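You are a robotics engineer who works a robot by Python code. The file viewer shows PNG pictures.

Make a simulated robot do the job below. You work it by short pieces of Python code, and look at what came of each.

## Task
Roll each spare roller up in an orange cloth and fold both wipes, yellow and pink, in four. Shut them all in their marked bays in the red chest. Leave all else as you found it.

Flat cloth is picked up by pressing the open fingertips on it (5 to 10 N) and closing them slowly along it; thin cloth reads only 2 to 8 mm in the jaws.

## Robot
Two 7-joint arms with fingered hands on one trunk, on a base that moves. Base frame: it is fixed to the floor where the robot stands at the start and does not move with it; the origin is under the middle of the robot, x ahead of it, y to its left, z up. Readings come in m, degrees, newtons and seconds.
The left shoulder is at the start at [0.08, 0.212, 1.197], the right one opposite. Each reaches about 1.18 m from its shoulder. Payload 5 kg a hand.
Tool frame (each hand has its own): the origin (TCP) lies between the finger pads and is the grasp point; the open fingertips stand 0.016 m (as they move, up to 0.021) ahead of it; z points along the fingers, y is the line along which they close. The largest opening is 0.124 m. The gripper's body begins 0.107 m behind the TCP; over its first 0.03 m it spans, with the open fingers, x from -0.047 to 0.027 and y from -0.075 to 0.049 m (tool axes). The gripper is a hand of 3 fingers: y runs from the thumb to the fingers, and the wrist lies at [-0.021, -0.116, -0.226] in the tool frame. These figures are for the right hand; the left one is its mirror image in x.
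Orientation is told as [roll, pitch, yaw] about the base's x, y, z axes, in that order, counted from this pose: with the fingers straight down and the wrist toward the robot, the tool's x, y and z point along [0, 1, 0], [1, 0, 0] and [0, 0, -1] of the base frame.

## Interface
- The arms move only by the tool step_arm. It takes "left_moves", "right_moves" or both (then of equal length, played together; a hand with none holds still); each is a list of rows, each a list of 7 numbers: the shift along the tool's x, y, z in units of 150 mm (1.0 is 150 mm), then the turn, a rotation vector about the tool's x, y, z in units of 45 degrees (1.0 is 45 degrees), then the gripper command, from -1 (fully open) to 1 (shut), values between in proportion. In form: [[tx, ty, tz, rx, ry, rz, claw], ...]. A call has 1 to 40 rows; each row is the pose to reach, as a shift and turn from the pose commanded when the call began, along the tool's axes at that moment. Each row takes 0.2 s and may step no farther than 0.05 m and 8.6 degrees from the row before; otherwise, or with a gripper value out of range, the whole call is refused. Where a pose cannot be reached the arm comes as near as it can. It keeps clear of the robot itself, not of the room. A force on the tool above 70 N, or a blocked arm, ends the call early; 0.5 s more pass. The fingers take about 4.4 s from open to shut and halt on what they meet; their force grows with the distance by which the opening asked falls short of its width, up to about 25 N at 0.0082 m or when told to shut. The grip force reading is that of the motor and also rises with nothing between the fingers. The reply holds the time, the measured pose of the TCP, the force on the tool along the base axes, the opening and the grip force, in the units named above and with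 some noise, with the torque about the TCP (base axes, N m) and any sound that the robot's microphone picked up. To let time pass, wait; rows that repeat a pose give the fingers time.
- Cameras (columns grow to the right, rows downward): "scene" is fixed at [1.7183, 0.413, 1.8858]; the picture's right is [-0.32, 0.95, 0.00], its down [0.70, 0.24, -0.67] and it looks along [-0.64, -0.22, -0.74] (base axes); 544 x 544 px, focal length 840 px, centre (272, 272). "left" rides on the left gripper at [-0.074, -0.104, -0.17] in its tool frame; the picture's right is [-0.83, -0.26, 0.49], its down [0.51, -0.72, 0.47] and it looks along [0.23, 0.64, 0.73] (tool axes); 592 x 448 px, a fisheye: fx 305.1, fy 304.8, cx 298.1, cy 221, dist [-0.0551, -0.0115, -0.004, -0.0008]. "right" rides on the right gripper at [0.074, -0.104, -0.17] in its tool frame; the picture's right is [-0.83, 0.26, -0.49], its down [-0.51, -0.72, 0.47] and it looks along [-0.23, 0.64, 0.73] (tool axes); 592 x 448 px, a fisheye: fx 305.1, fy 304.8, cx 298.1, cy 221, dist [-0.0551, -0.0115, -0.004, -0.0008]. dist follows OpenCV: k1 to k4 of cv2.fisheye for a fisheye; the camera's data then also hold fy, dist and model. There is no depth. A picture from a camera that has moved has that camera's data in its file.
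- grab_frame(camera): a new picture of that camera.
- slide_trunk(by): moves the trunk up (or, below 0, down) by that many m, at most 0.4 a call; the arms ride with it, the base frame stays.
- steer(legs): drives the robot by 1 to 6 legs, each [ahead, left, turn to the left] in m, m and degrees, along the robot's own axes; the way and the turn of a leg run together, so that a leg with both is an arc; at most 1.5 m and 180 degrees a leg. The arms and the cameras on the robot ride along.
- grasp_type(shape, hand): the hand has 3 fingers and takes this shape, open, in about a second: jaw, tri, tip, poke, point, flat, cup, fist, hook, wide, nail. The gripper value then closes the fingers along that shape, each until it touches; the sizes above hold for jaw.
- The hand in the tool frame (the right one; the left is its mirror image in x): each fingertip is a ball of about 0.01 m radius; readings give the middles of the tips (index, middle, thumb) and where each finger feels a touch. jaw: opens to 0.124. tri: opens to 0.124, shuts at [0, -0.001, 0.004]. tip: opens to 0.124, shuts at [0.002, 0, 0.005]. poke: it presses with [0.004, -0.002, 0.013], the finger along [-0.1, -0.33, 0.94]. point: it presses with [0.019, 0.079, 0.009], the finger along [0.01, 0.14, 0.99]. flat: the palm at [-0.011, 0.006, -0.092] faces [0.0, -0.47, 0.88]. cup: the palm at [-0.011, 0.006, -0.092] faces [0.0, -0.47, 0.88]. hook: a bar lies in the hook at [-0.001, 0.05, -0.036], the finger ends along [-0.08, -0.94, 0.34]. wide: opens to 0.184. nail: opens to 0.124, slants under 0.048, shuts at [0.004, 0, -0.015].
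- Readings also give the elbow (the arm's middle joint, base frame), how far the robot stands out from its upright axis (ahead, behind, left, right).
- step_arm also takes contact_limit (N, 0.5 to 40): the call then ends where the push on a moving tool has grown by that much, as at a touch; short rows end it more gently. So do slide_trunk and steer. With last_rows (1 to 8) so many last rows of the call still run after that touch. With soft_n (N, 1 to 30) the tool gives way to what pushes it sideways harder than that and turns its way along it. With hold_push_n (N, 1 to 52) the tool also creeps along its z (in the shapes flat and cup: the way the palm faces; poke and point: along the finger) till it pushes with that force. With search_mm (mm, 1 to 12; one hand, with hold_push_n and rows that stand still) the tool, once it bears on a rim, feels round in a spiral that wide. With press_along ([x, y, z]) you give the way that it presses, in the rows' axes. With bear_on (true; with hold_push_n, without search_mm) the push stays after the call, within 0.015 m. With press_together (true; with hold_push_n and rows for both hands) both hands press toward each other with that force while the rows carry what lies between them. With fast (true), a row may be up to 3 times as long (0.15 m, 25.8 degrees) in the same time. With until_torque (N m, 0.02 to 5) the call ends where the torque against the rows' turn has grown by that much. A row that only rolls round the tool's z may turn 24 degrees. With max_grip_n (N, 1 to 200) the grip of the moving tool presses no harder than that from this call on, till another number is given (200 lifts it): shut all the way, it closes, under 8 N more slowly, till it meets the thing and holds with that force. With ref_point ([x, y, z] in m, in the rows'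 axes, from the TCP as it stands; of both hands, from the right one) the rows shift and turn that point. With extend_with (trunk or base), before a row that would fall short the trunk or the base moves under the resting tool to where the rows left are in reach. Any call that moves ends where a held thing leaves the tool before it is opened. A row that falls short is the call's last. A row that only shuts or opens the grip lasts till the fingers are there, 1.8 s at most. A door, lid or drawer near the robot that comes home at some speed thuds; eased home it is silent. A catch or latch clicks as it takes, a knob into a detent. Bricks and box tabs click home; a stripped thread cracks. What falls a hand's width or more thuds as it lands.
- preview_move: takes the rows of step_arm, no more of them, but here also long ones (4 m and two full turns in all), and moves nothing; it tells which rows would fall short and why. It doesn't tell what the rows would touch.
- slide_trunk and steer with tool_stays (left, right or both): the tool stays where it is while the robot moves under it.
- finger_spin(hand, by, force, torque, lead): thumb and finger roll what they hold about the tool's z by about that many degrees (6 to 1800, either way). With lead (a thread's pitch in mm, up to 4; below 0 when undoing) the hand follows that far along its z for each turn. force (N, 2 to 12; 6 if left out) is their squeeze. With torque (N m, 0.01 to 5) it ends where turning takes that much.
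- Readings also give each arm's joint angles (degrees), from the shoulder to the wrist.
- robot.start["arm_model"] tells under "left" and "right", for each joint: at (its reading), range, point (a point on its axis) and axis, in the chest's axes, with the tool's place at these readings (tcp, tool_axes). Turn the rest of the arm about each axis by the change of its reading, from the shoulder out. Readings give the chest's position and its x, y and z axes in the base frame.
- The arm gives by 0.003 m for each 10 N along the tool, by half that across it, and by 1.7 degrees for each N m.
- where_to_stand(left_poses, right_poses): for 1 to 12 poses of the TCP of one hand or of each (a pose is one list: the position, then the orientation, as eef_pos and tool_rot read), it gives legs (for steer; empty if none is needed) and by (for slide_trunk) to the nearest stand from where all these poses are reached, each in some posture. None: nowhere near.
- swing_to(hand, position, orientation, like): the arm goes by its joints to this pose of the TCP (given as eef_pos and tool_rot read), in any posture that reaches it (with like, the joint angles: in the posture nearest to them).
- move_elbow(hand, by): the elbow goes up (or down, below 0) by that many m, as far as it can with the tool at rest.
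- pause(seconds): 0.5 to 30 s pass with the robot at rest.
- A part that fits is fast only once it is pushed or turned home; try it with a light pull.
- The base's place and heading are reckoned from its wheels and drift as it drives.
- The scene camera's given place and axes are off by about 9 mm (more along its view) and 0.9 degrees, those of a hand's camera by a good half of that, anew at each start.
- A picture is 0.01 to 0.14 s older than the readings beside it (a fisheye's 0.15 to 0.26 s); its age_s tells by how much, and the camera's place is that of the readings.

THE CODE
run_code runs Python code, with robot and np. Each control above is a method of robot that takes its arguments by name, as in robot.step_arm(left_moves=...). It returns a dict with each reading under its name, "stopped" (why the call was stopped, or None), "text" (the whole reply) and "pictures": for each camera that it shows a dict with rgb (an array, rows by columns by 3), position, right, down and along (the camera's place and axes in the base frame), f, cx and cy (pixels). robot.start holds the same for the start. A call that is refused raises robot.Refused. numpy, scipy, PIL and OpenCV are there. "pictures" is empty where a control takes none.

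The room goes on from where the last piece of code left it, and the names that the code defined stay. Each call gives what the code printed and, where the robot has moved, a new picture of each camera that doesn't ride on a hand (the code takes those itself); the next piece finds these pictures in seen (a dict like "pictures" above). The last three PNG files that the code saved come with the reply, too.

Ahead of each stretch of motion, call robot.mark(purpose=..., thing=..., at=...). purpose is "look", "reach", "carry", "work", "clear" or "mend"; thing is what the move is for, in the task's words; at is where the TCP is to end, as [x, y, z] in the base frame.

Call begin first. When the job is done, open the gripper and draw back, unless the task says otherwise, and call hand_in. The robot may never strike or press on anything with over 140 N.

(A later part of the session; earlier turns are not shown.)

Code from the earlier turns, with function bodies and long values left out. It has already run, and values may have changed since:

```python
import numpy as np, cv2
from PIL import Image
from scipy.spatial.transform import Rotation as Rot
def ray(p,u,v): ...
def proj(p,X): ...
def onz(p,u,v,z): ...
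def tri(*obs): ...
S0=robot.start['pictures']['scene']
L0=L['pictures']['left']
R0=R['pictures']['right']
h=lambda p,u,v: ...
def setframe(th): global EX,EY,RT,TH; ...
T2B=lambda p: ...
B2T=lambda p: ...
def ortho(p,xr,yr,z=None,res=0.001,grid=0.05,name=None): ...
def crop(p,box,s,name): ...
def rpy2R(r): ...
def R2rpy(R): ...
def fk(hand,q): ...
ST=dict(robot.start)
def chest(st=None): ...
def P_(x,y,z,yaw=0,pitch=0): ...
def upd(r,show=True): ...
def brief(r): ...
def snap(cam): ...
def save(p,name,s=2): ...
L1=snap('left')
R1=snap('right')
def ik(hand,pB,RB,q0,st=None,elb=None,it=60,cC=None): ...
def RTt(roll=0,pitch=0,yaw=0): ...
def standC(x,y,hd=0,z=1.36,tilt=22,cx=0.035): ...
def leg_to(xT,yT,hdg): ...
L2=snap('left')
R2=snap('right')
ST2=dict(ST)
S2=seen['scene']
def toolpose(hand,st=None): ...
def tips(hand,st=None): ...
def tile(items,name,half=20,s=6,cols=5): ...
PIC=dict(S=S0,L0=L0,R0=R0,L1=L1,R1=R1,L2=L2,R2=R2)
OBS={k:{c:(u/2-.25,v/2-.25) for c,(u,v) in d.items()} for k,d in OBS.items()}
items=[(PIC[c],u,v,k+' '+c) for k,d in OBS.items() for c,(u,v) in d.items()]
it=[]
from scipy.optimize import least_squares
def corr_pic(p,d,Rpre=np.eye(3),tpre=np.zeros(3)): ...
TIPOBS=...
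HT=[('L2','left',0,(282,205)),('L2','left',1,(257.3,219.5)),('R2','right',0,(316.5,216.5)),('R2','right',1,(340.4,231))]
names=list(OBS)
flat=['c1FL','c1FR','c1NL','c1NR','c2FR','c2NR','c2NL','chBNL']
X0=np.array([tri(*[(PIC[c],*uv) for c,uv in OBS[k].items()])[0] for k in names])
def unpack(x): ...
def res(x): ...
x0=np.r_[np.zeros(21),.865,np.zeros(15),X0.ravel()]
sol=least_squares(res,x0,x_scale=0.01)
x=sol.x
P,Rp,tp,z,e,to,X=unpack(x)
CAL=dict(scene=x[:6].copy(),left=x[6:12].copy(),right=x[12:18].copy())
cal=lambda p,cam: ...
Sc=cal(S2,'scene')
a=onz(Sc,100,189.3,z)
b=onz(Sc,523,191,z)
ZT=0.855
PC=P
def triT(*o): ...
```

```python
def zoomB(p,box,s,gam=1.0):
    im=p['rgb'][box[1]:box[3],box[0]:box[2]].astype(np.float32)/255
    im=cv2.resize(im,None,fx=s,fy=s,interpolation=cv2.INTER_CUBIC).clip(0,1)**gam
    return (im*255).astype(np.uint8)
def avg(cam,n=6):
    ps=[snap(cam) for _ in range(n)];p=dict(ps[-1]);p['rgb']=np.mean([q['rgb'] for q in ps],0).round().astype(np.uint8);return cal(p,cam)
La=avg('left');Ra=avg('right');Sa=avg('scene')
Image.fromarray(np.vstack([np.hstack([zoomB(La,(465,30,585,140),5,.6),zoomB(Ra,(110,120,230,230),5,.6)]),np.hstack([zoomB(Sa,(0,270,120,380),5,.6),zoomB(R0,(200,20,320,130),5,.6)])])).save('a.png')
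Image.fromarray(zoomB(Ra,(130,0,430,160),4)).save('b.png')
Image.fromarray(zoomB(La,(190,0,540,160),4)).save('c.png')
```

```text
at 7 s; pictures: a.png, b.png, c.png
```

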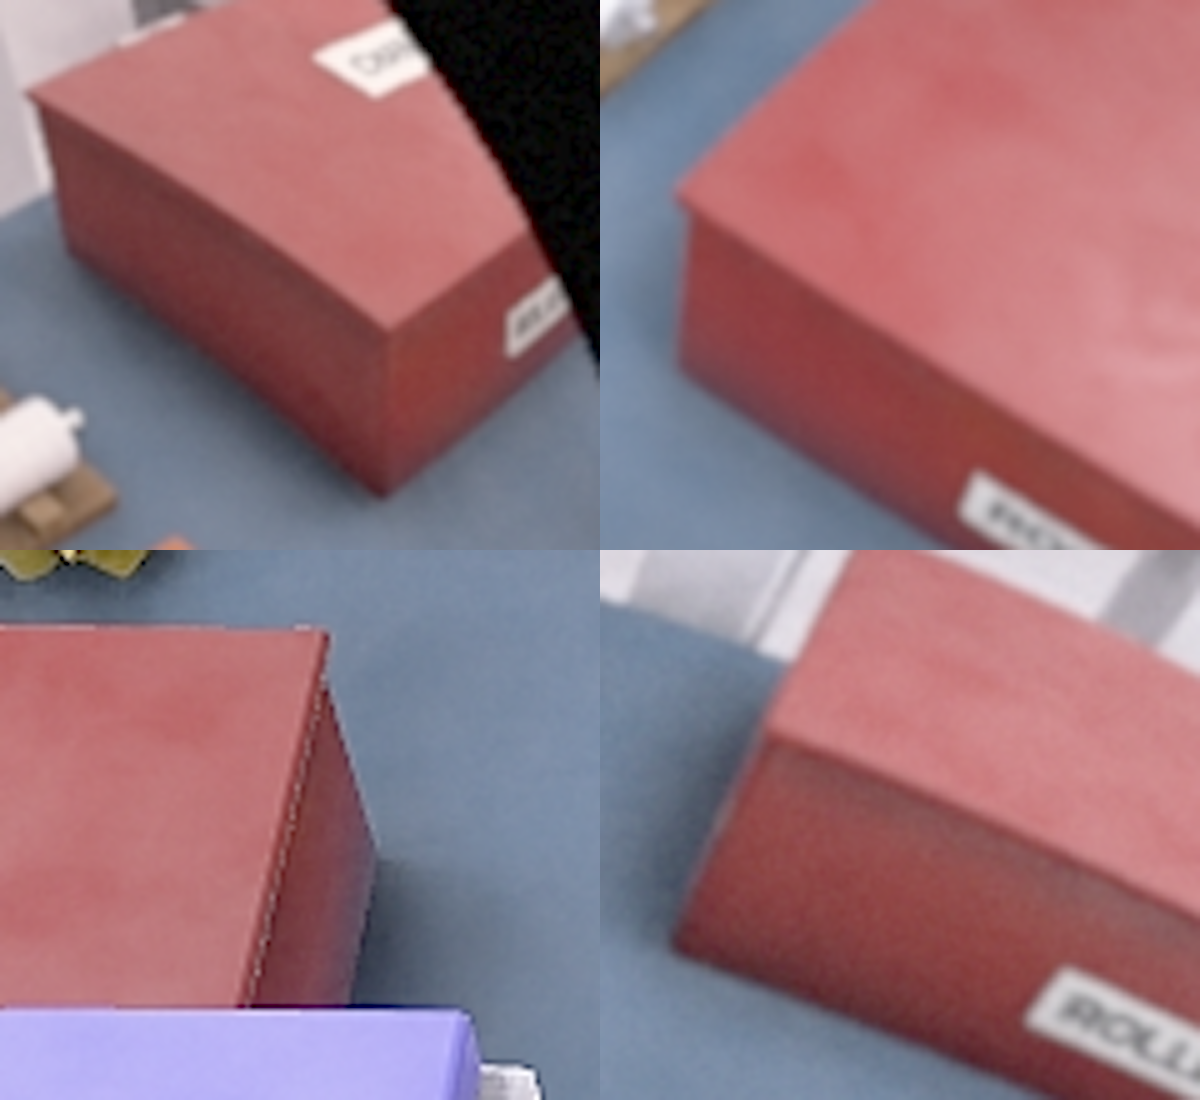

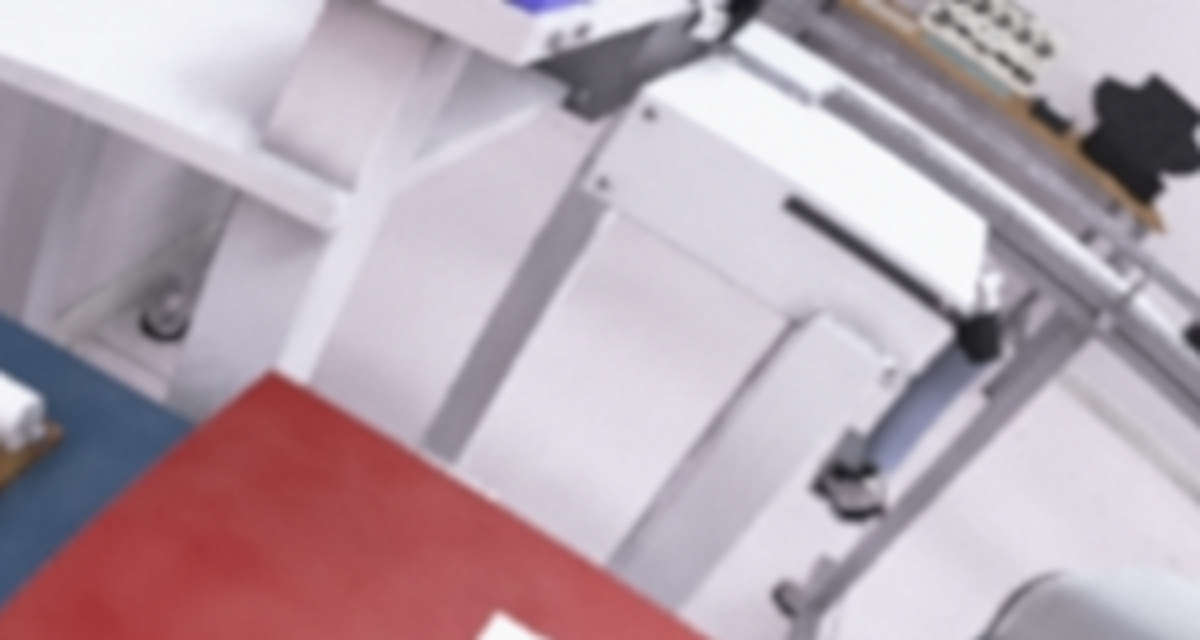

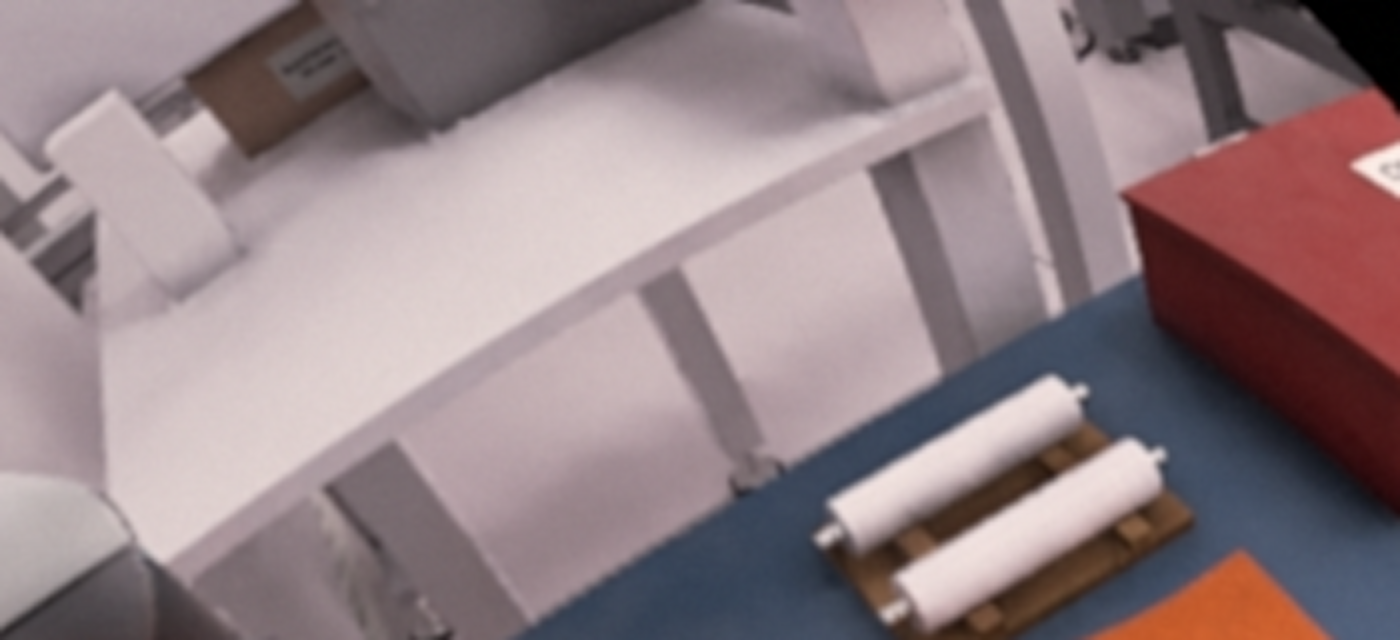

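```python
def tT(*o):
    Xx,e=tri(*o);return B2T(Xx),e
print('shelf corner',tT((La,190+975/4,80/4),(Ra,130+338/4,200/4)))
print('blue corner',tT((Sa,95,364),(Ra,130+535/4,17/4)))
print('plate corner',tT((Sa,108,374),(Ra,130+525/4,35/4)))
print('hinge',B2T(onz(La,190+1222/4,143/4,0.957)))
def cC_at(xT):
    c,C=chest();return c+EX*(xT-B2T(c)[0]),C
qn=[50,40,-20,100,40,-70,10]
for sx in(0.25,0.30,0.34):
    cC=cC_at(sx);print('stand',sx)
    for hd,p,o in [('right',(1.007,-0.72,0.995),(0,-65,0)),('right',(1.27,-0.72,1.15),(0,8,0)),('right',(1.298,-0.72,1.14),(0,17,0)),('right',(1.26,-0.55,1.17),(0,-10,0)),('right',(0.66,-0.19,0.88),(0,-28,0)),('left',(0.66,-0.19,0.88),(0,-28,0)),('left',(0.66,0.157,0.88),(0,-28,0)),('left',(0.71,0.25,0.87),(0,0,0)),('right',(0.71,0.05,0.87),(0,0,0)),('right',(0.71,0.05,0.87),(0,0,30)),('left',(1.16,-0.23,0.885),(0,0,0)),('right',(0.70,-0.5,0.87),(0,0,0))]:
        sg=1 if hd=='left' else -1
        q,err,pts,m=ik(hd,T2B(p),RTt(*o),qn,cC=cC,elb=T2B([sx+0.1,-0.37+sg*0.6,0.9]),it=150)
        print(' ',hd,p,o,np.round(q),round(err,3),'elb',np.round(B2T(pts[3]),2),'marg',round(m.min()))
```

```text
shelf corner (array([ 1.2901, -0.3971,  1.0214]), [0.0008, 0.0008])
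blue corner (array([ 1.2813, -0.375 ,  1.1624]), [0.0715, 0.0715])
plate corner (array([ 1.2869, -0.3679,  1.1493]), [0.0772, 0.0772])
hinge [ 1.2101 -0.5346  0.957 ]
stand 0.25
  right (1.007, -0.72, 0.995) (0, -65, 0) [ 16.  40. -17. 102. -75. -23. 112.] 0.0 elb [ 0.33 -0.88  0.99] marg 42
  right (1.27, -0.72, 1.15) (0, 8, 0) [100.  13. -37.  10.  41. -67.  -7.] 0.012 elb [ 0.74 -0.66  1.37] marg 8
  right (1.298, -0.72, 1.14) (0, 17, 0) [103.   9. -37.   2.  35. -73.  -9.] 0.101 elb [ 0.74 -0.64  1.4 ] marg 0
  right (1.26, -0.55, 1.17) (0, -10, 0) [ 81.  17. -37.  59.  28. -70.  21.] 0.0 elb [ 0.71 -0.7   1.22] marg 40
  right (0.66, -0.19, 0.88) (0, -28, 0) [ 28.  11. -80. 119. -46. -95.  70.] 0.0 elb [ 0.41 -0.64  0.9 ] marg 20
  left (0.66, -0.19, 0.88) (0, -28, 0) [  5.  57. -50. 140. -38. -68.  81.] 0.0 elb [0.26 0.23 1.07] marg 4
  left (0.66, 0.157, 0.88) (0, -28, 0) [-24.  20.  37. 122.  61. -38. -28.] 0.0 elb [0.04 0.03 0.98] marg 22
  left (0.71, 0.25, 0.87) (0, 0, 0) [  0.  29.  37. 108.  46. -78. -21.] 0.0 elb [0.21 0.09 0.95] marg 36
  right (0.71, 0.05, 0.87) (0, 0, 0) [ 42. -19. -72.  83. -12. -99.  71.] 0.0 elb [ 0.5  -0.39  0.99] marg 4
  right (0.71, 0.05, 0.87) (0, 0, 30) [ 43. -13. -70.  89.   0. -84.  45.] 0.0 elb [ 0.52 -0.44  0.97] marg 10
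  left (1.16, -0.23, 0.885) (0, 0, 0) [ 61.  18. -41.  65.  24. -65.  29.] 0.0 elb [ 0.64 -0.03  1.08] marg 41
  right (0.7, -0.5, 0.87) (0, 0, 0) [ 19.  41. -41. 136.   6. -87.  55.] 0.0 elb [ 0.35 -0.88  0.99] marg 8
stand 0.3
  right (1.007, -0.72, 0.995) (0, -65, 0) [ 10.  43. -16. 109. -75. -26. 112.] 0.0 elb [ 0.34 -0.9   1.  ] marg 35
  right (1.27, -0.72, 1.15) (0, 8, 0) [ 86.  23. -34.  43.  39. -80.   4.] 0.0 elb [ 0.76 -0.75  1.27] marg 35
  right (1.298, -0.72, 1.14) (0, 17, 0) [103.  10. -36.   2.  37. -73. -10.] 0.036 elb [ 0.79 -0.64  1.4 ] marg 0
  right (1.26, -0.55, 1.17) (0, -10, 0) [ 75.  21. -35.  72.  27. -76.  25.] 0.0 elb [ 0.74 -0.73  1.18] marg 39
  right (0.66, -0.19, 0.88) (0, -28, 0) [ 26.  11. -84. 121. -50. -98.  71.] 0.0 elb [ 0.44 -0.64  0.9 ] marg 17
  left (0.66, -0.19, 0.88) (0, -28, 0) [  8.  61. -62. 143. -45. -73.  88.] 0.0 elb [0.32 0.25 1.1 ] marg 1
  left (0.66, 0.157, 0.88) (0, -28, 0) [-23.  10.  45. 125.  68. -47. -40.] 0.0 elb [ 0.08 -0.05  0.96] marg 19
  left (0.71, 0.25, 0.87) (0, 0, 0) [ -3.  24.  44. 112.  47. -82. -26.] 0.0 elb [0.24 0.06 0.94] marg 32
  right (0.71, 0.05, 0.87) (0, 0, 0) [  39.  -19.  -75.   87.  -15. -102.   72.] 0.0 elb [ 0.53 -0.39  0.97] marg 4
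  right (0.71, 0.05, 0.87) (0, 0, 30) [ 40. -13. -73.  93.  -3. -87.  47.] 0.0 elb [ 0.55 -0.44  0.96] marg 10
  left (1.16, -0.23, 0.885) (0, 0, 0) [ 56.  21. -40.  76.  22. -69.  32.] 0.0 elb [ 0.65 -0.01  1.05] marg 44
  right (0.7, -0.5, 0.87) (0, 0, 0) [ 16.  44. -44. 141.   2. -87.  59.] 0.0 elb [ 0.37 -0.9   1.  ] marg 3
stand 0.34
  right (1.007, -0.72, 0.995) (0, -65, 0) [  4.  44. -13. 113. -76. -28. 113.] 0.0 elb [ 0.34 -0.91  1.01] marg 31
  right (1.27, -0.72, 1.15) (0, 8, 0) [ 80.  27. -31.  57.  39. -86.   8.] 0.0 elb [ 0.78 -0.78  1.23] marg 29
  right (1.298, -0.72, 1.14) (0, 17, 0) [ 92.  19. -36.  29.  40. -84.  -1.] 0.0 elb [ 0.82 -0.71  1.31] marg 27
  right (1.26, -0.55, 1.17) (0, -10, 0) [ 72.  23. -34.  81.  27. -80.  27.] 0.0 elb [ 0.76 -0.75  1.16] marg 35
  right (0.66, -0.19, 0.88) (0, -28, 0) [  24.   11.  -87.  122.  -54. -101.   71.] 0.0 elb [ 0.46 -0.63  0.89] marg 14
  left (0.66, -0.19, 0.88) (0, -28, 0) [ 14.  64. -75. 144. -51. -79.  94.] 0.014 elb [0.38 0.26 1.12] marg 0
  left (0.66, 0.157, 0.88) (0, -28, 0) [-11.  -4.  59. 126.  69. -66. -53.] 0.0 elb [ 0.19 -0.16  0.91] marg 18
  left (0.71, 0.25, 0.87) (0, 0, 0) [ -3.  19.  49. 115.  47. -85. -31.] 0.0 elb [0.27 0.02 0.93] marg 29
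  right (0.71, 0.05, 0.87) (0, 0, 0) [  36.  -19.  -77.   90.  -17. -105.   73.] 0.0 elb [ 0.55 -0.39  0.96] marg 4
  right (0.71, 0.05, 0.87) (0, 0, 30) [ 37. -13. -75.  96.  -6. -90.  48.] 0.0 elb [ 0.57 -0.44  0.95] marg 10
  left (1.16, -0.23, 0.885) (0, 0, 0) [ 52.  24. -39.  84.  21. -72.  35.] 0.0 elb [0.67 0.01 1.03] marg 43
  right (0.7, -0.5, 0.87) (0, 0, 0) [ 13.  47. -48. 144.  -1. -88.  63.] 0.005 elb [ 0.39 -0.91  1.02] marg 0
at 7 s; pictures: none, as the robot has not moved
```

```python
from scipy.interpolate import PchipInterpolator
from scipy.spatial.transform import Slerp
CMD={};GW={'left':0.124,'right':0.124}
def sync(hand=None):
    for hd in([hand] if hand else('left','right')):
        p,Rr=toolpose(hd);CMD[hd]=(B2T(p),RT.T@Rr)
sync()
def meas(hand):
    p,Rr=toolpose(hand);return B2T(p),RT.T@Rr
def O(roll=0,pitch=0,yaw=0): return rpy2R([roll,pitch,yaw])
g2c=lambda w:float(np.clip(1-2*w/0.124,-1,1))
def W(p=None,R=None,w=None,v=None,n=None): return dict(p=None if p is None else np.array(p,float),R=R,w=w,v=v,n=n)
def plan(paths,v=0.04,dr=7.5):
    # paths: hand -> list of waypoints (same count); returns hand -> list of (p,R,w) in the table frame
    full={}
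    for hd,ws in paths.items():
        p,Rr=CMD[hd];w=GW[hd];l=[(p,Rr,w)]
        for x in ws:
            p=p if x['p'] is None else x['p'];Rr=Rr if x['R'] is None else x['R'];w=w if x['w'] is None else x['w'];l.append((p,Rr,w))
        full[hd]=l
    K=len(next(iter(paths.values())));dur=[]
    for k in range(K):
        d=0.3
        for hd,l in full.items():
            x=paths[hd][k]
            d=max(d,np.linalg.norm(l[k+1][0]-l[k][0])/(x['v'] or v),np.degrees(Rot.from_matrix(l[k][1].T@l[k+1][1]).magnitude())/dr,x['n'] or 0)
        dur.append(d)
    t=np.r_[0,np.cumsum(dur)];N=int(np.ceil(t[-1]-1e-6))
    while True:
        ts=np.linspace(0,t[-1],N+1);out={};ok=True
        for hd,l in full.items():
            ps=PchipInterpolator(t,np.array([a[0] for a in l]))(ts)
            Rs=Slerp(t,Rot.from_matrix(np.array([a[1] for a in l])))(np.clip(ts,0,t[-1]))
            ws=np.interp(ts,t,[a[2] for a in l])
            if np.linalg.norm(np.diff(ps,axis=0),axis=1).max()>0.049 or np.degrees((Rs[:-1].inv()*Rs[1:]).magnitude()).max()>8.4: ok=False
            out[hd]=list(zip(ps[1:],Rs.as_matrix()[1:],ws[1:]))
        if ok:return out
        N+=1
def rows_of(hd,seq):
    p0,R0_=CMD[hd]
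    return [[float(a) for a in np.r_[R0_.T@(p-p0)/0.15,np.degrees(Rot.from_matrix(R0_.T@Rr).as_rotvec())/45,g2c(w)]] for p,Rr,w in seq]
def preview(seqs):
    n=len(next(iter(seqs.values())));idx=np.unique(np.linspace(0,n-1,min(n,40)).round().astype(int))
    r=robot.preview_move(**{hd+'_moves':rows_of(hd,[s[i] for i in idx]) for hd,s in seqs.items()});return r['text']
def play(seqs,show=True,**kw):
    n=len(next(iter(seqs.values())));r=None
    nch=int(np.ceil(n/40));ch=int(np.ceil(n/nch))
    for i in range(0,n,ch):
        r=robot.step_arm(**{hd+'_moves':rows_of(hd,s[i:i+ch]) for hd,s in seqs.items()},**kw);upd(r,False)
        for hd,s in seqs.items():
            l=s[i:i+ch][-1];CMD[hd]=(l[0],l[1]);GW[hd]=l[2]
        if r['stopped'] or 'hold_push_n' in kw or 'soft_n' in kw:
            for hd in seqs: sync(hd)
        if r['stopped']:break
    if show:
        brief(r)
        for hd in seqs:
            p,Rr=meas(hd);print('  ',hd,'meas-cmd mm',np.round((p-CMD[hd][0])*1e3,1),'deg',round(np.degrees(Rot.from_matrix(Rr.T@CMD[hd][1]).magnitude()),1),'rows',n)
    return r
def go(left=None,right=None,v=0.04,dr=7.5,show=True,check=True,**kw):
    paths={k:x for k,x in(('left',left),('right',right)) if x is not None}
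    s=plan(paths,v,dr)
    if check:
        t=preview(s)
        if 'short' in t.lower() and 'no row' not in t.lower() and 'none' not in t.lower(): print('PREVIEW:',t);return None
    return play(s,show,**kw)
def mark(purpose,thing,atT): robot.mark(purpose=purpose,thing=thing,at=[float(a) for a in T2B(atT)])
pT=np.array([0.745,-0.57,1.11]);RB=RT@O(0,-35,0)
q,err,pts,m=ik('right',T2B(pT),RB,qn,elb=T2B([0.2,-0.95,0.95]),it=200);print(q,err,B2T(pts[3]))
q0=np.array(ST['right_joint angles']);c,C=chest()
for s in np.linspace(0,1,11):
    p,Rr,pts,_=fk('right',q0+(q-q0)*s);print(np.round(B2T(c+C@p),3),np.round(B2T(c+C@pts[3]),2),np.round(B2T(c+C@pts[5]),2))
qs=q
print(preview(plan({'left':[W((0.85,0.0,1.15))]})))
```

```text
[ 30.6069  39.5239 -23.9538 132.532    1.4478 -70.0515  44.6471] 5.58591834342074e-06 [ 0.2567 -0.8739  1.0122]
[ 0.818 -0.684  1.161] [ 0.37 -0.97  1.26] [ 0.7  -0.7   1.39]
[ 0.803 -0.555  1.175] [ 0.37 -0.96  1.23] [ 0.69 -0.68  1.36]
[ 0.776 -0.458  1.23 ] [ 0.37 -0.95  1.21] [ 0.68 -0.66  1.34]
[ 0.755 -0.409  1.305] [ 0.36 -0.94  1.18] [ 0.66 -0.64  1.32]
[ 0.751 -0.41   1.375] [ 0.36 -0.93  1.16] [ 0.64 -0.63  1.31]
[ 0.766 -0.447  1.414] [ 0.35 -0.92  1.13] [ 0.62 -0.62  1.29]
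[ 0.792 -0.498  1.408] [ 0.33 -0.91  1.1 ] [ 0.61 -0.61  1.27]
[ 0.812 -0.544  1.361] [ 0.32 -0.9   1.08] [ 0.59 -0.6   1.26]
[ 0.815 -0.572  1.283] [ 0.3  -0.89  1.06] [ 0.56 -0.6   1.25]
[ 0.793 -0.579  1.194] [ 0.28 -0.88  1.03] [ 0.54 -0.59  1.24]
[ 0.745 -0.57   1.11 ] [ 0.26 -0.87  1.01] [ 0.52 -0.59  1.23]
every row is in reach
left fingertips at the last pose, as now bent (base frame): [[0.883, 0.257, 1.15], [0.876, 0.281, 1.149], [0.744, 0.224, 1.15]]
at 7 s; pictures: scene
```

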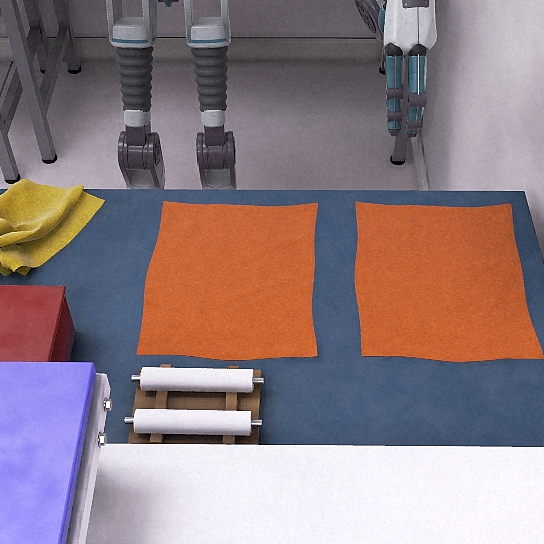

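```python
def go(left=None,right=None,v=0.04,dr=7.5,show=True,check=True,**kw):
    paths={k:x for k,x in(('left',left),('right',right)) if x is not None}
    s=plan(paths,v,dr)
    if check:
        t=preview(s)
        if 'every row is in reach' not in t: print('PREVIEW:',t);return None
    return play(s,show,**kw)
mark('reach','lid of the red chest',(0.91,-0.57,1.11))
try:
    r=upd(robot.swing_to(hand='right',position=[float(a) for a in T2B(pT)],orientation=[float(a) for a in R2rpy(RB)],like=[float(a) for a in qs]))
    if r['stopped'] is None:
        r=upd(robot.steer(legs=[[0.165,0.0,0.0]]));print(ST['robot x, y, heading'],B2T(ST['chest position']))
    sync()
    L3=avg('left',3);R3=avg('right',3);ST3=dict(ST);save(L3,'a.png');save(R3,'b.png')
except robot.Refused as e: print('refused',e)
```

```text
t=12.8 stopped=None
 left: T[0.8    0.0549 1.1695] rpyT[ 0.4 -0.9  0.1] F_T[ 0.3 -0.2 -0.1] w=0.1236 gf=0.1 elbT[0.384 0.096 1.064] q=[50.4, 31.7, 2.7, 104.1, 32.3, -104.0, 5.1]
 right: T[ 0.7442 -0.5695  1.1097] rpyT[  0.  -34.9   0.1] F_T[-0.2 -0.4 -0.8] w=0.1239 gf=0.1 elbT[ 0.294 -0.961  1.138] q=[47.9, 55.7, -47.6, 132.5, 1.3, -69.6, 67.2]
  | stops so far: 1
t=14.8 stopped=None
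 left: T[0.9693 0.0524 1.1701] rpyT[ 0.4 -0.9 -0.1] F_T[0.2 0.1 0.2] w=0.1236 gf=0.1 elbT[0.554 0.095 1.064] q=[50.5, 31.7, 2.7, 104.1, 32.3, -104.1, 5.1]
 right: T[ 0.9117 -0.5715  1.1107] rpyT[ -0.1 -34.9  -0.1] F_T[-0.1 -0.5 -0.8] w=0.1239 gf=0.0 elbT[ 0.46  -0.961  1.138] q=[48.0, 55.7, -47.6, 132.4, 1.3, -69.6, 67.1]
  | stops so far: 1
[0.346, -0.2821, 16.6] [ 0.2509 -0.3684  1.3635]
at 15 s; pictures: scene, a.png, b.png
```

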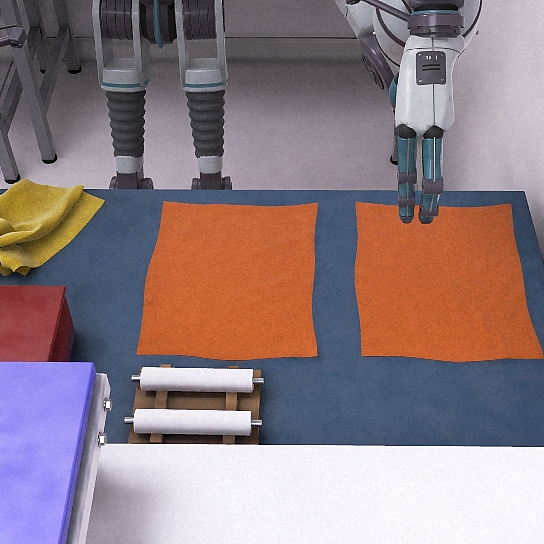

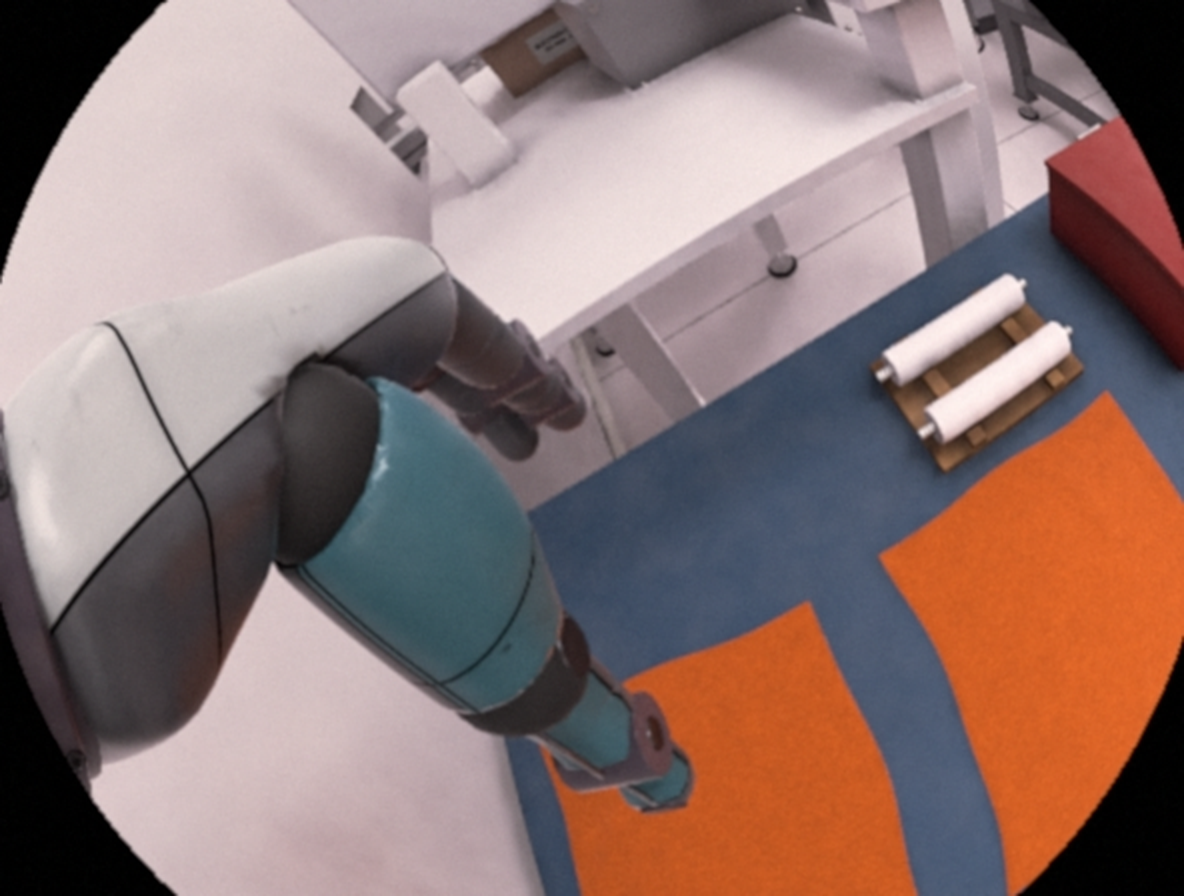

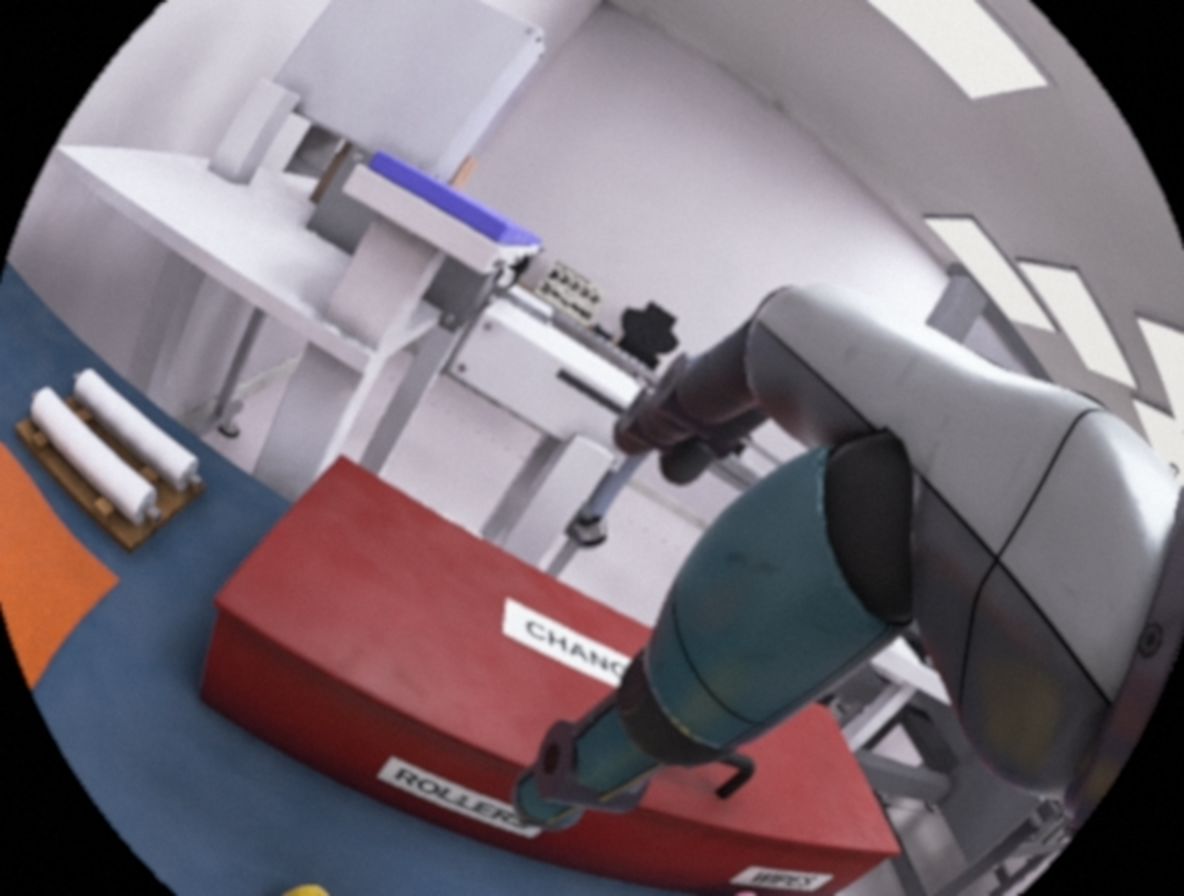

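```python
XB=dict(zip(names,X))
ob=[(L3,'c1FL',879,556),(L3,'c1FR',1108,391),(L3,'c2FR',809,601),(L3,'chTFL',1045,162),(R3,'c1FR',119,580),(R3,'chTNL',213,600),(R3,'chBNL',201,695),(R3,'chTFL',342,455),(R3,'hR',722,793)]
for p,k,u,v in ob: print(k,proj(p,XB[k])*2+.5-[u,v],B2T(onz(p,u/2-.25,v/2-.25,XB[k][2])-XB[k]))
cen=T2B([1.0,-0.3,0])
def tf(x,Xp): return Rot.from_euler('z',x[2]).apply(Xp-cen)+cen+[x[0],x[1],x[3]]
s2=least_squares(lambda x:np.r_[np.concatenate([proj(p,tf(x,XB[k]))-[u/2-.25,v/2-.25] for p,k,u,v in ob]),x[3]/0.002],np.zeros(4),x_scale=.01)
print(s2.x,B2T([s2.x[0],s2.x[1],0]),np.degrees(s2.x[2]),np.round(s2.fun,1))
print('lid NR',B2T(onz(R3,899/2,853/2,0.957)),'FR',B2T(onz(R3,824/2,704/2,0.957)))
print('blue',tT((Sa,95,364),(R3,378/2,152/2)),tT((Ra,130+535/4,17/4),(R3,503/2,244/2)))
print('plate R',tT((Ra,130+525/4,62/4),(R3,487/2,275/2)))
print('box',tT((Ra,130+650/4,113/4),(R3,489/2,326/2)))
print('wipes label',B2T(onz(R3,785/2,880/2,0.905)))
```

```text
c1FL [-4.0045 -2.5084] [-0.0038 -0.0019  0.    ]
c1FR [-6.4338 -1.8896] [-0.006 -0.005  0.   ]
c2FR [-2.8925 -2.7857] [-0.0035 -0.0011  0.    ]
chTFL [-2.3092 -0.817 ] [-0.0025 -0.0012  0.    ]
c1FR [  3.0394 -14.1925] [-0.0141 -0.0067  0.    ]
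chTNL [  5.6745 -15.5718] [-0.0133 -0.0031  0.    ]
chBNL [  2.3996 -13.4736] [-0.0119 -0.0035  0.    ]
chTFL [ 2.5178 -8.2576] [-0.0159 -0.0035  0.    ]
hR [-1.531  -9.9835] [-0.0107  0.0014  0.    ]
[-0.0049 -0.004  -0.0067 -0.0036] [-0.0058 -0.0024  0.    ] -0.38413659147603085 [ 0.7  0.6 -1.   1.7  1.3  0.2  2.1  2.   0.6 -2.5  1.3 -1.4  0.4 -1.4  1.  -0.   0.   1.1 -1.8]
lid NR [ 0.9639 -1.0114  0.957 ] FR [ 1.2038 -1.0111  0.957 ]
blue (array([ 1.28  , -0.3009,  1.185 ]), [0.0016, 0.0016]) (array([ 1.2778, -0.4519,  1.1718]), [0.0023, 0.0023])
plate R (array([ 1.3044, -0.4528,  1.1384]), [0.0029, 0.0029])
box (array([ 1.6381, -0.4727,  1.0417]), [0.0028, 0.0028])
wipes label [ 0.9613 -0.8974  0.905 ]
at 15 s; pictures: none, as the robot has not moved
```

```python
def tcp_for_thumb(pt,Rr,w): return np.array(pt)-Rr@np.array([0,-(w/2+0.01),0.004])
YL=-0.58;wl=0.044;Rl=O(0,-55,0)
p1=tcp_for_thumb((0.945,YL,0.930),Rl,wl)
mark('reach','lid of the red chest',p1)
r=go(right=[W((0.915,YL,1.02),O(0,-50,0),wl,n=5),W(p1,Rl,wl,n=4)])
print(ST['right_fingertips'],B2T(tips('right')))
R4=avg('right',3);ST4=dict(ST);save(R4,'a.png')
```

```text
t=17.1 stopped=None
 left: T[0.97   0.0525 1.1697] rpyT[ 0.4 -0.9 -0.1] F_T[-0.3  0.3  0. ] w=0.1236 gf=0.1 elbT[0.555 0.095 1.064] q=[50.5, 31.7, 2.7, 104.1, 32.3, -104.1, 5.1]
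 right: T[ 0.9606 -0.5797  0.9578] rpyT[  0.3 -54.9  -0.1] F_T[-0.4 -0.7 -0.6] w=0.0432 gf=0.1 elbT[ 0.398 -0.914  1.039] q=[29.9, 47.2, -48.3, 112.4, -50.9, -48.3, 95.5]
  | right joints allow a turn about the tool's z of: [200.0, -110.0]
  | stops so far: 1
   right meas-cmd mm [ 0.6  0.3 -0.7] deg 0.2 rows 9
[[0.0085, 0.0298, 0.0049], [-0.0163, 0.031, 0.0045], [0.0, -0.0317, 0.0028]] [[ 0.9818 -0.5712  0.9794]
 [ 0.9822 -0.596   0.9805]
 [ 0.9447 -0.5797  0.9303]]
at 17 s; pictures: scene, a.png
```

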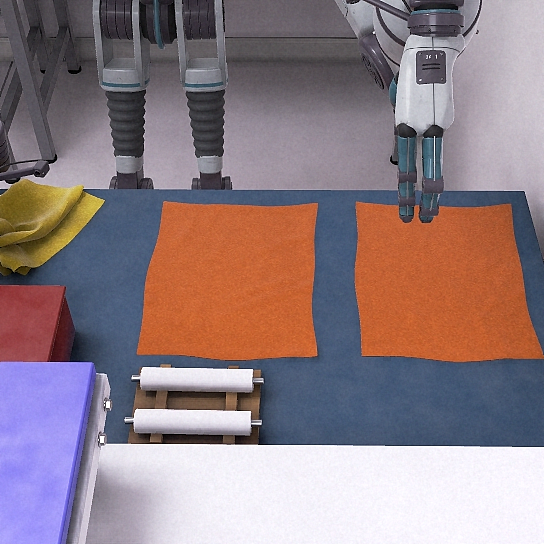

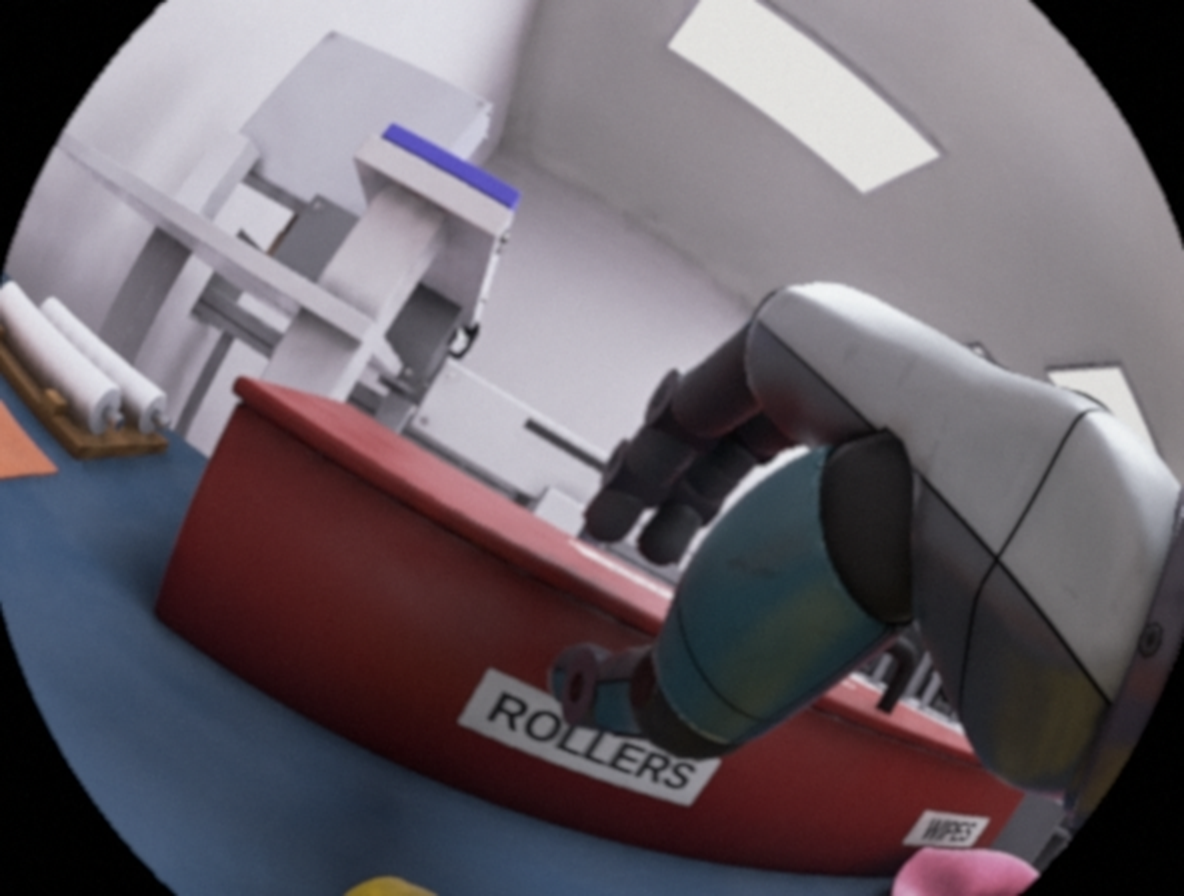

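```python
def t2(*o): return tT(*[(p,u/2-.25,v/2-.25) for p,u,v in o])
print('top corner',t2((R3,213,599),(R4,238,377)))
print('bottom',t2((R3,201,695),(R4,154,612)))
print('c1FR',t2((R3,119,580),(R4,58,472)))
print('label TL',t2((R3,391,757),(R4,489,668)),'BL',t2((R3,378,777),(R4,457,720)))
def ony(p,u,v,y):
    o,d=ray(p,u,v);o=B2T(o);d=B2T(d);return o+d*(y-o[1])/d[1]
def onx(p,u,v,x):
    o,d=ray(p,u,v);o=B2T(o);d=B2T(d);return o+d*(x-o[0])/d[0]
Image.fromarray(zoomB(R4,(70,170,170,320),8,.7)).save('a.png')
for u,v in((238,377),(233,390),(243,403),(200,505),(154,612)):print(u,v,ony(R4,u/2-.25,v/2-.25,-0.432))
```

```text
top corner (array([ 0.9695, -0.4298,  0.9519]), [0.0009, 0.0009])
bottom (array([ 0.979 , -0.4337,  0.8486]), [0.0002, 0.0002])
c1FR (array([ 1.021 , -0.3315,  0.8483]), [0.0005, 0.0005])
label TL (array([ 0.9699, -0.56  ,  0.9082]), [0.0001, 0.0001]) BL (array([ 0.9691, -0.56  ,  0.8833]), [0.0004, 0.0004])
238 377 [ 0.9659 -0.432   0.9524]
233 390 [ 0.9678 -0.432   0.9474]
243 403 [ 0.9857 -0.432   0.9431]
200 505 [ 0.9922 -0.432   0.8972]
154 612 [ 0.9834 -0.432   0.846 ]
at 17 s; pictures: a.png
```

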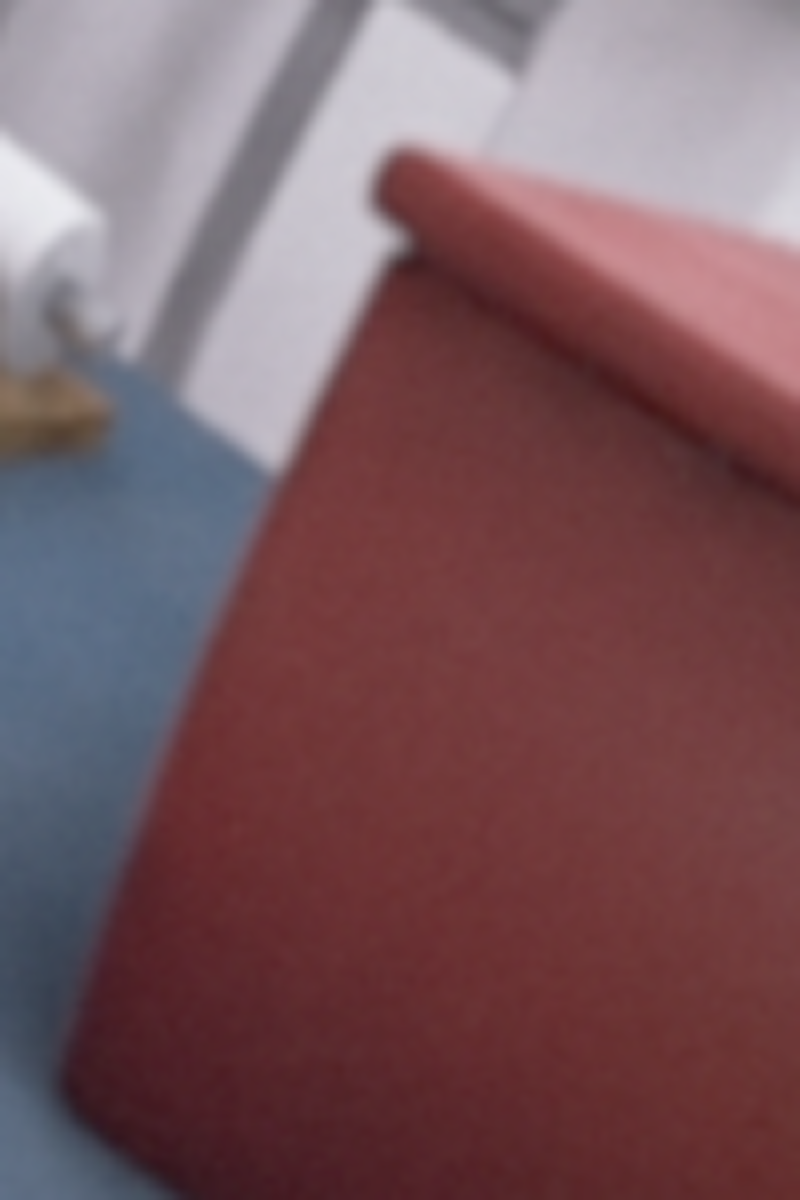

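```python
p2=p1+[0.024,0,-0.001]
mark('reach','lid of the red chest',p1+[0.016,0,0])
r=go(right=[W(p2,v=0.003)],contact_limit=2.0)
print(ST['right_fingertips'],B2T(tips('right')))
```

```text
t=19.9 stopped=stopped in row 9 (right hand): the force on the tool changed by as much as was asked; the commanded pose now lies on the row's line, as far along as the tool got
 left: T[0.9695 0.0524 1.1696] rpyT[ 0.4 -0.9 -0.1] F_T[0.1 0.1 0.3] w=0.1236 gf=0.1 elbT[0.554 0.095 1.064] q=[50.5, 31.7, 2.7, 104.1, 32.3, -104.1, 5.1]
 right: T[ 0.983  -0.58    0.9578] rpyT[  0.4 -54.9  -0.1] F_T[-1.7 -0.8 -0.9] w=0.0447 gf=0.0 elbT[ 0.411 -0.904  1.034] q=[31.6, 45.6, -47.9, 109.6, -49.9, -46.5, 94.9]
  | right_touch: [-, -, [-0.0005, -0.0275, 0.0127]]
  | right joints allow a turn about the tool's z of: [200.0, -110.0]
  | stops so far: 1
  | stopped in row 9 (right hand): the force on the tool changed by as much as was asked; the commanded pose now lies on the row's line, as far along as the tool got
   right meas-cmd mm [0. 0. 0.] deg 0.0 rows 9
[[0.0074, 0.0311, 0.0049], [-0.0163, 0.031, 0.0045], [-0.0001, -0.0327, 0.0044]] [[ 1.0049 -0.5726  0.9805]
 [ 1.0046 -0.5963  0.9805]
 [ 0.9678 -0.58    0.9285]]
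at 20 s; pictures: scene
```

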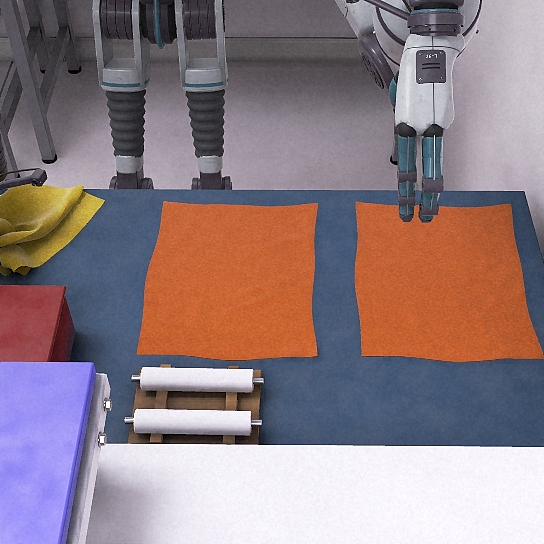

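```python
HG=np.array([1.207,YL,0.948]);LL=0.235
def lidwp(a,d,pitch,w,**k):
    a_=np.radians(a);u=np.array([-np.cos(a_),0,np.sin(a_)]);n=np.array([np.sin(a_),0,np.cos(a_)])
    pt=HG+u*(LL-d)-n*0.010;Rr=O(0,pitch,0)
    return W(tcp_for_thumb(pt,Rr,w),Rr,w,**k)
ws=[lidwp(2,-0.004,-55,0.044,n=2),lidwp(4,-0.003,-55,0.044,n=1),lidwp(6,0.004,-57,0.044,n=1),lidwp(10,0.012,-62,0.040,n=1.5),lidwp(20,0.02,-70,0.03,n=2.5)]
mark('work','lid of the red chest',ws[-1]['p'])
r=go(right=ws)
print(ST['right_fingertips'],B2T(tips('right')))
R5=avg('right',2);save(R5,'a.png')
```

```text
t=22.1 stopped=None
 left: T[0.9697 0.0523 1.1693] rpyT[ 0.4 -0.9 -0.1] F_T[ 0.2 -0.2  0. ] w=0.1236 gf=0.2 elbT[0.554 0.095 1.064] q=[50.4, 31.7, 2.7, 104.1, 32.3, -104.0, 5.1]
 right: T[ 1.0064 -0.5797  1.0366] rpyT[ -0.7 -70.    0.5] F_T[-0.6 -0.7 -0.8] w=0.0273 gf=0.0 elbT[ 0.418 -0.888  1.023] q=[31.9, 42.9, -44.3, 107.8, -68.8, -46.0, 105.4]
  | right joints allow a turn about the tool's z of: [200.0, -130.0]
  | stops so far: 1
   right meas-cmd mm [ 0.1  0.3 -0.4] deg 0.3 rows 8
[[0.0083, 0.0221, 0.0052], [-0.0151, 0.024, 0.0036], [-0.0004, -0.0235, 0.0029]] [[ 1.0189 -0.5714  1.0556]
 [ 1.0179 -0.5948  1.058 ]
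 [ 1.0011 -0.5802  1.0135]]
at 22 s; pictures: scene, a.png
```

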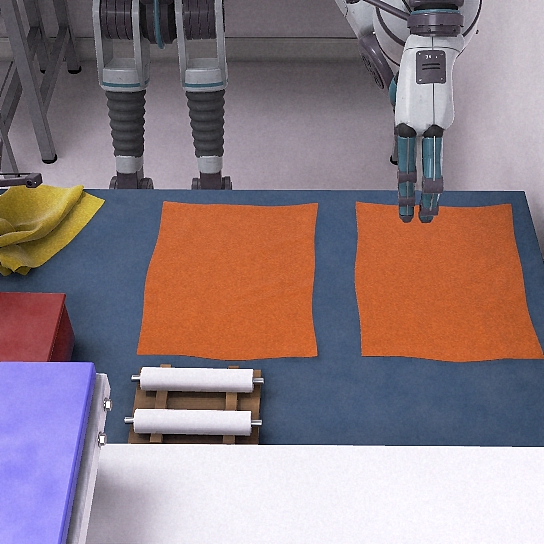

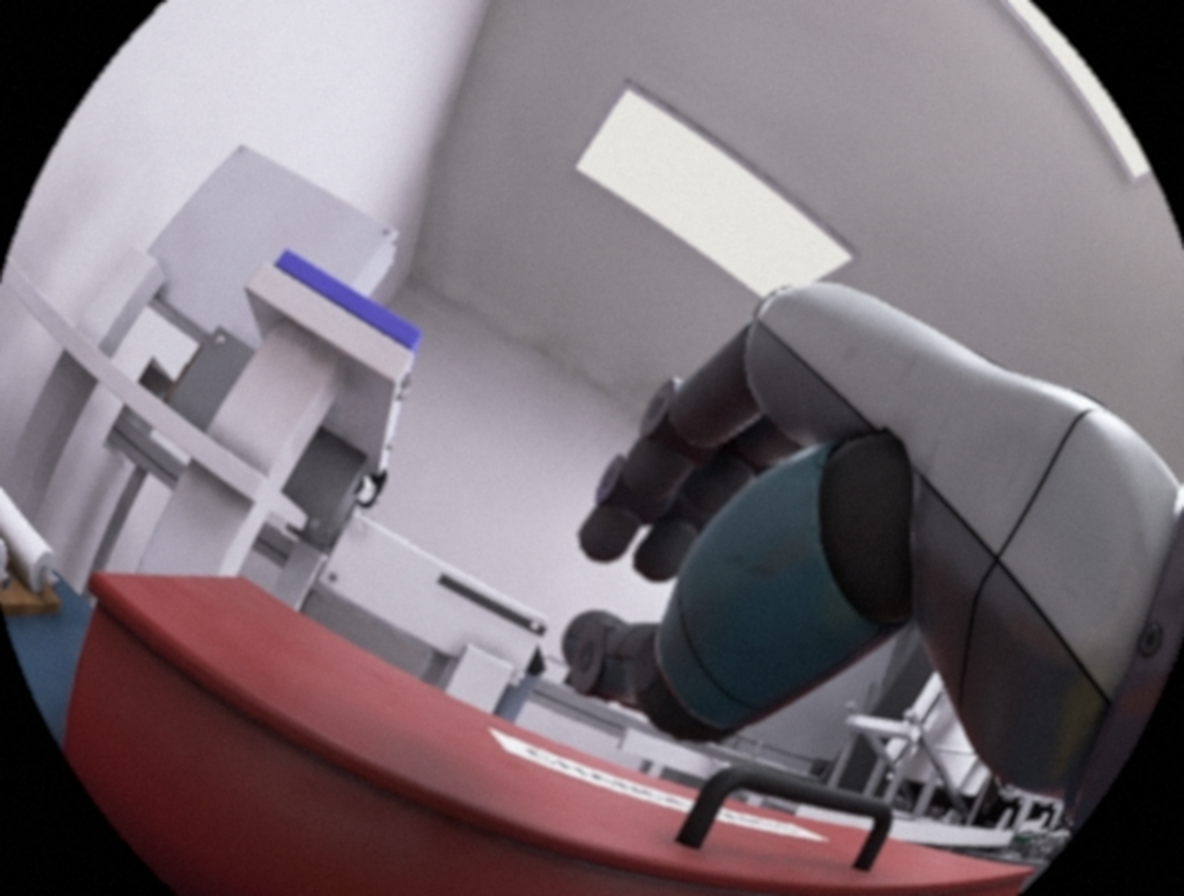

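```python
print(r['text'][-400:])
S5=avg('scene',3);L5=avg('left',3)
Image.fromarray(np.hstack([zoomB(Sa,(0,270,100,380),6,.7),zoomB(S5,(0,270,100,380),6,.7)])).save('a.png')
Image.fromarray(np.hstack([zoomB(L3,(490,40,592,200),6,.7),zoomB(L5,(490,40,592,200),6,.7)])).save('b.png')
for n,(u,v) in dict(NL=(92,573),FL=(241,576),NR=(1032,868),hL=(689,842),hR=(864,866)).items():print(n,B2T(onz(R5,u/2-.25,v/2-.25,0.952)))
Image.fromarray(zoomB(R5,(300,350,540,448),5,.7)).save('c.png')
```

```text
68.8, -46.0, 105.4]
right_elbow: [0.6569, -0.7291, 1.023]
right joints allow a turn about the tool's z of: [200.0, -130.0]
trunk travel left (down, up): [-0.542, 0.022]
robot x, y, heading: [0.346, -0.2821, 16.6]
stands out: [0.81, 0.26, 0.54, 0.61]
chest position: [0.3473, -0.2802, 1.3633]
chest axes: [[0.9381, 0.2787, -0.2057], [-0.2848, 0.9586, 0.0001], [0.1972, 0.0585, 0.9786]]
stops so far: 1
NL [ 0.977  -0.4327  0.952 ]
FL [ 1.2051 -0.436   0.952 ]
NR [ 0.9851 -1.0541  0.952 ]
hL [ 1.0218 -0.6721  0.952 ]
hR [ 1.027  -0.8133  0.952 ]
at 22 s; pictures: a.png, b.png, c.png
```

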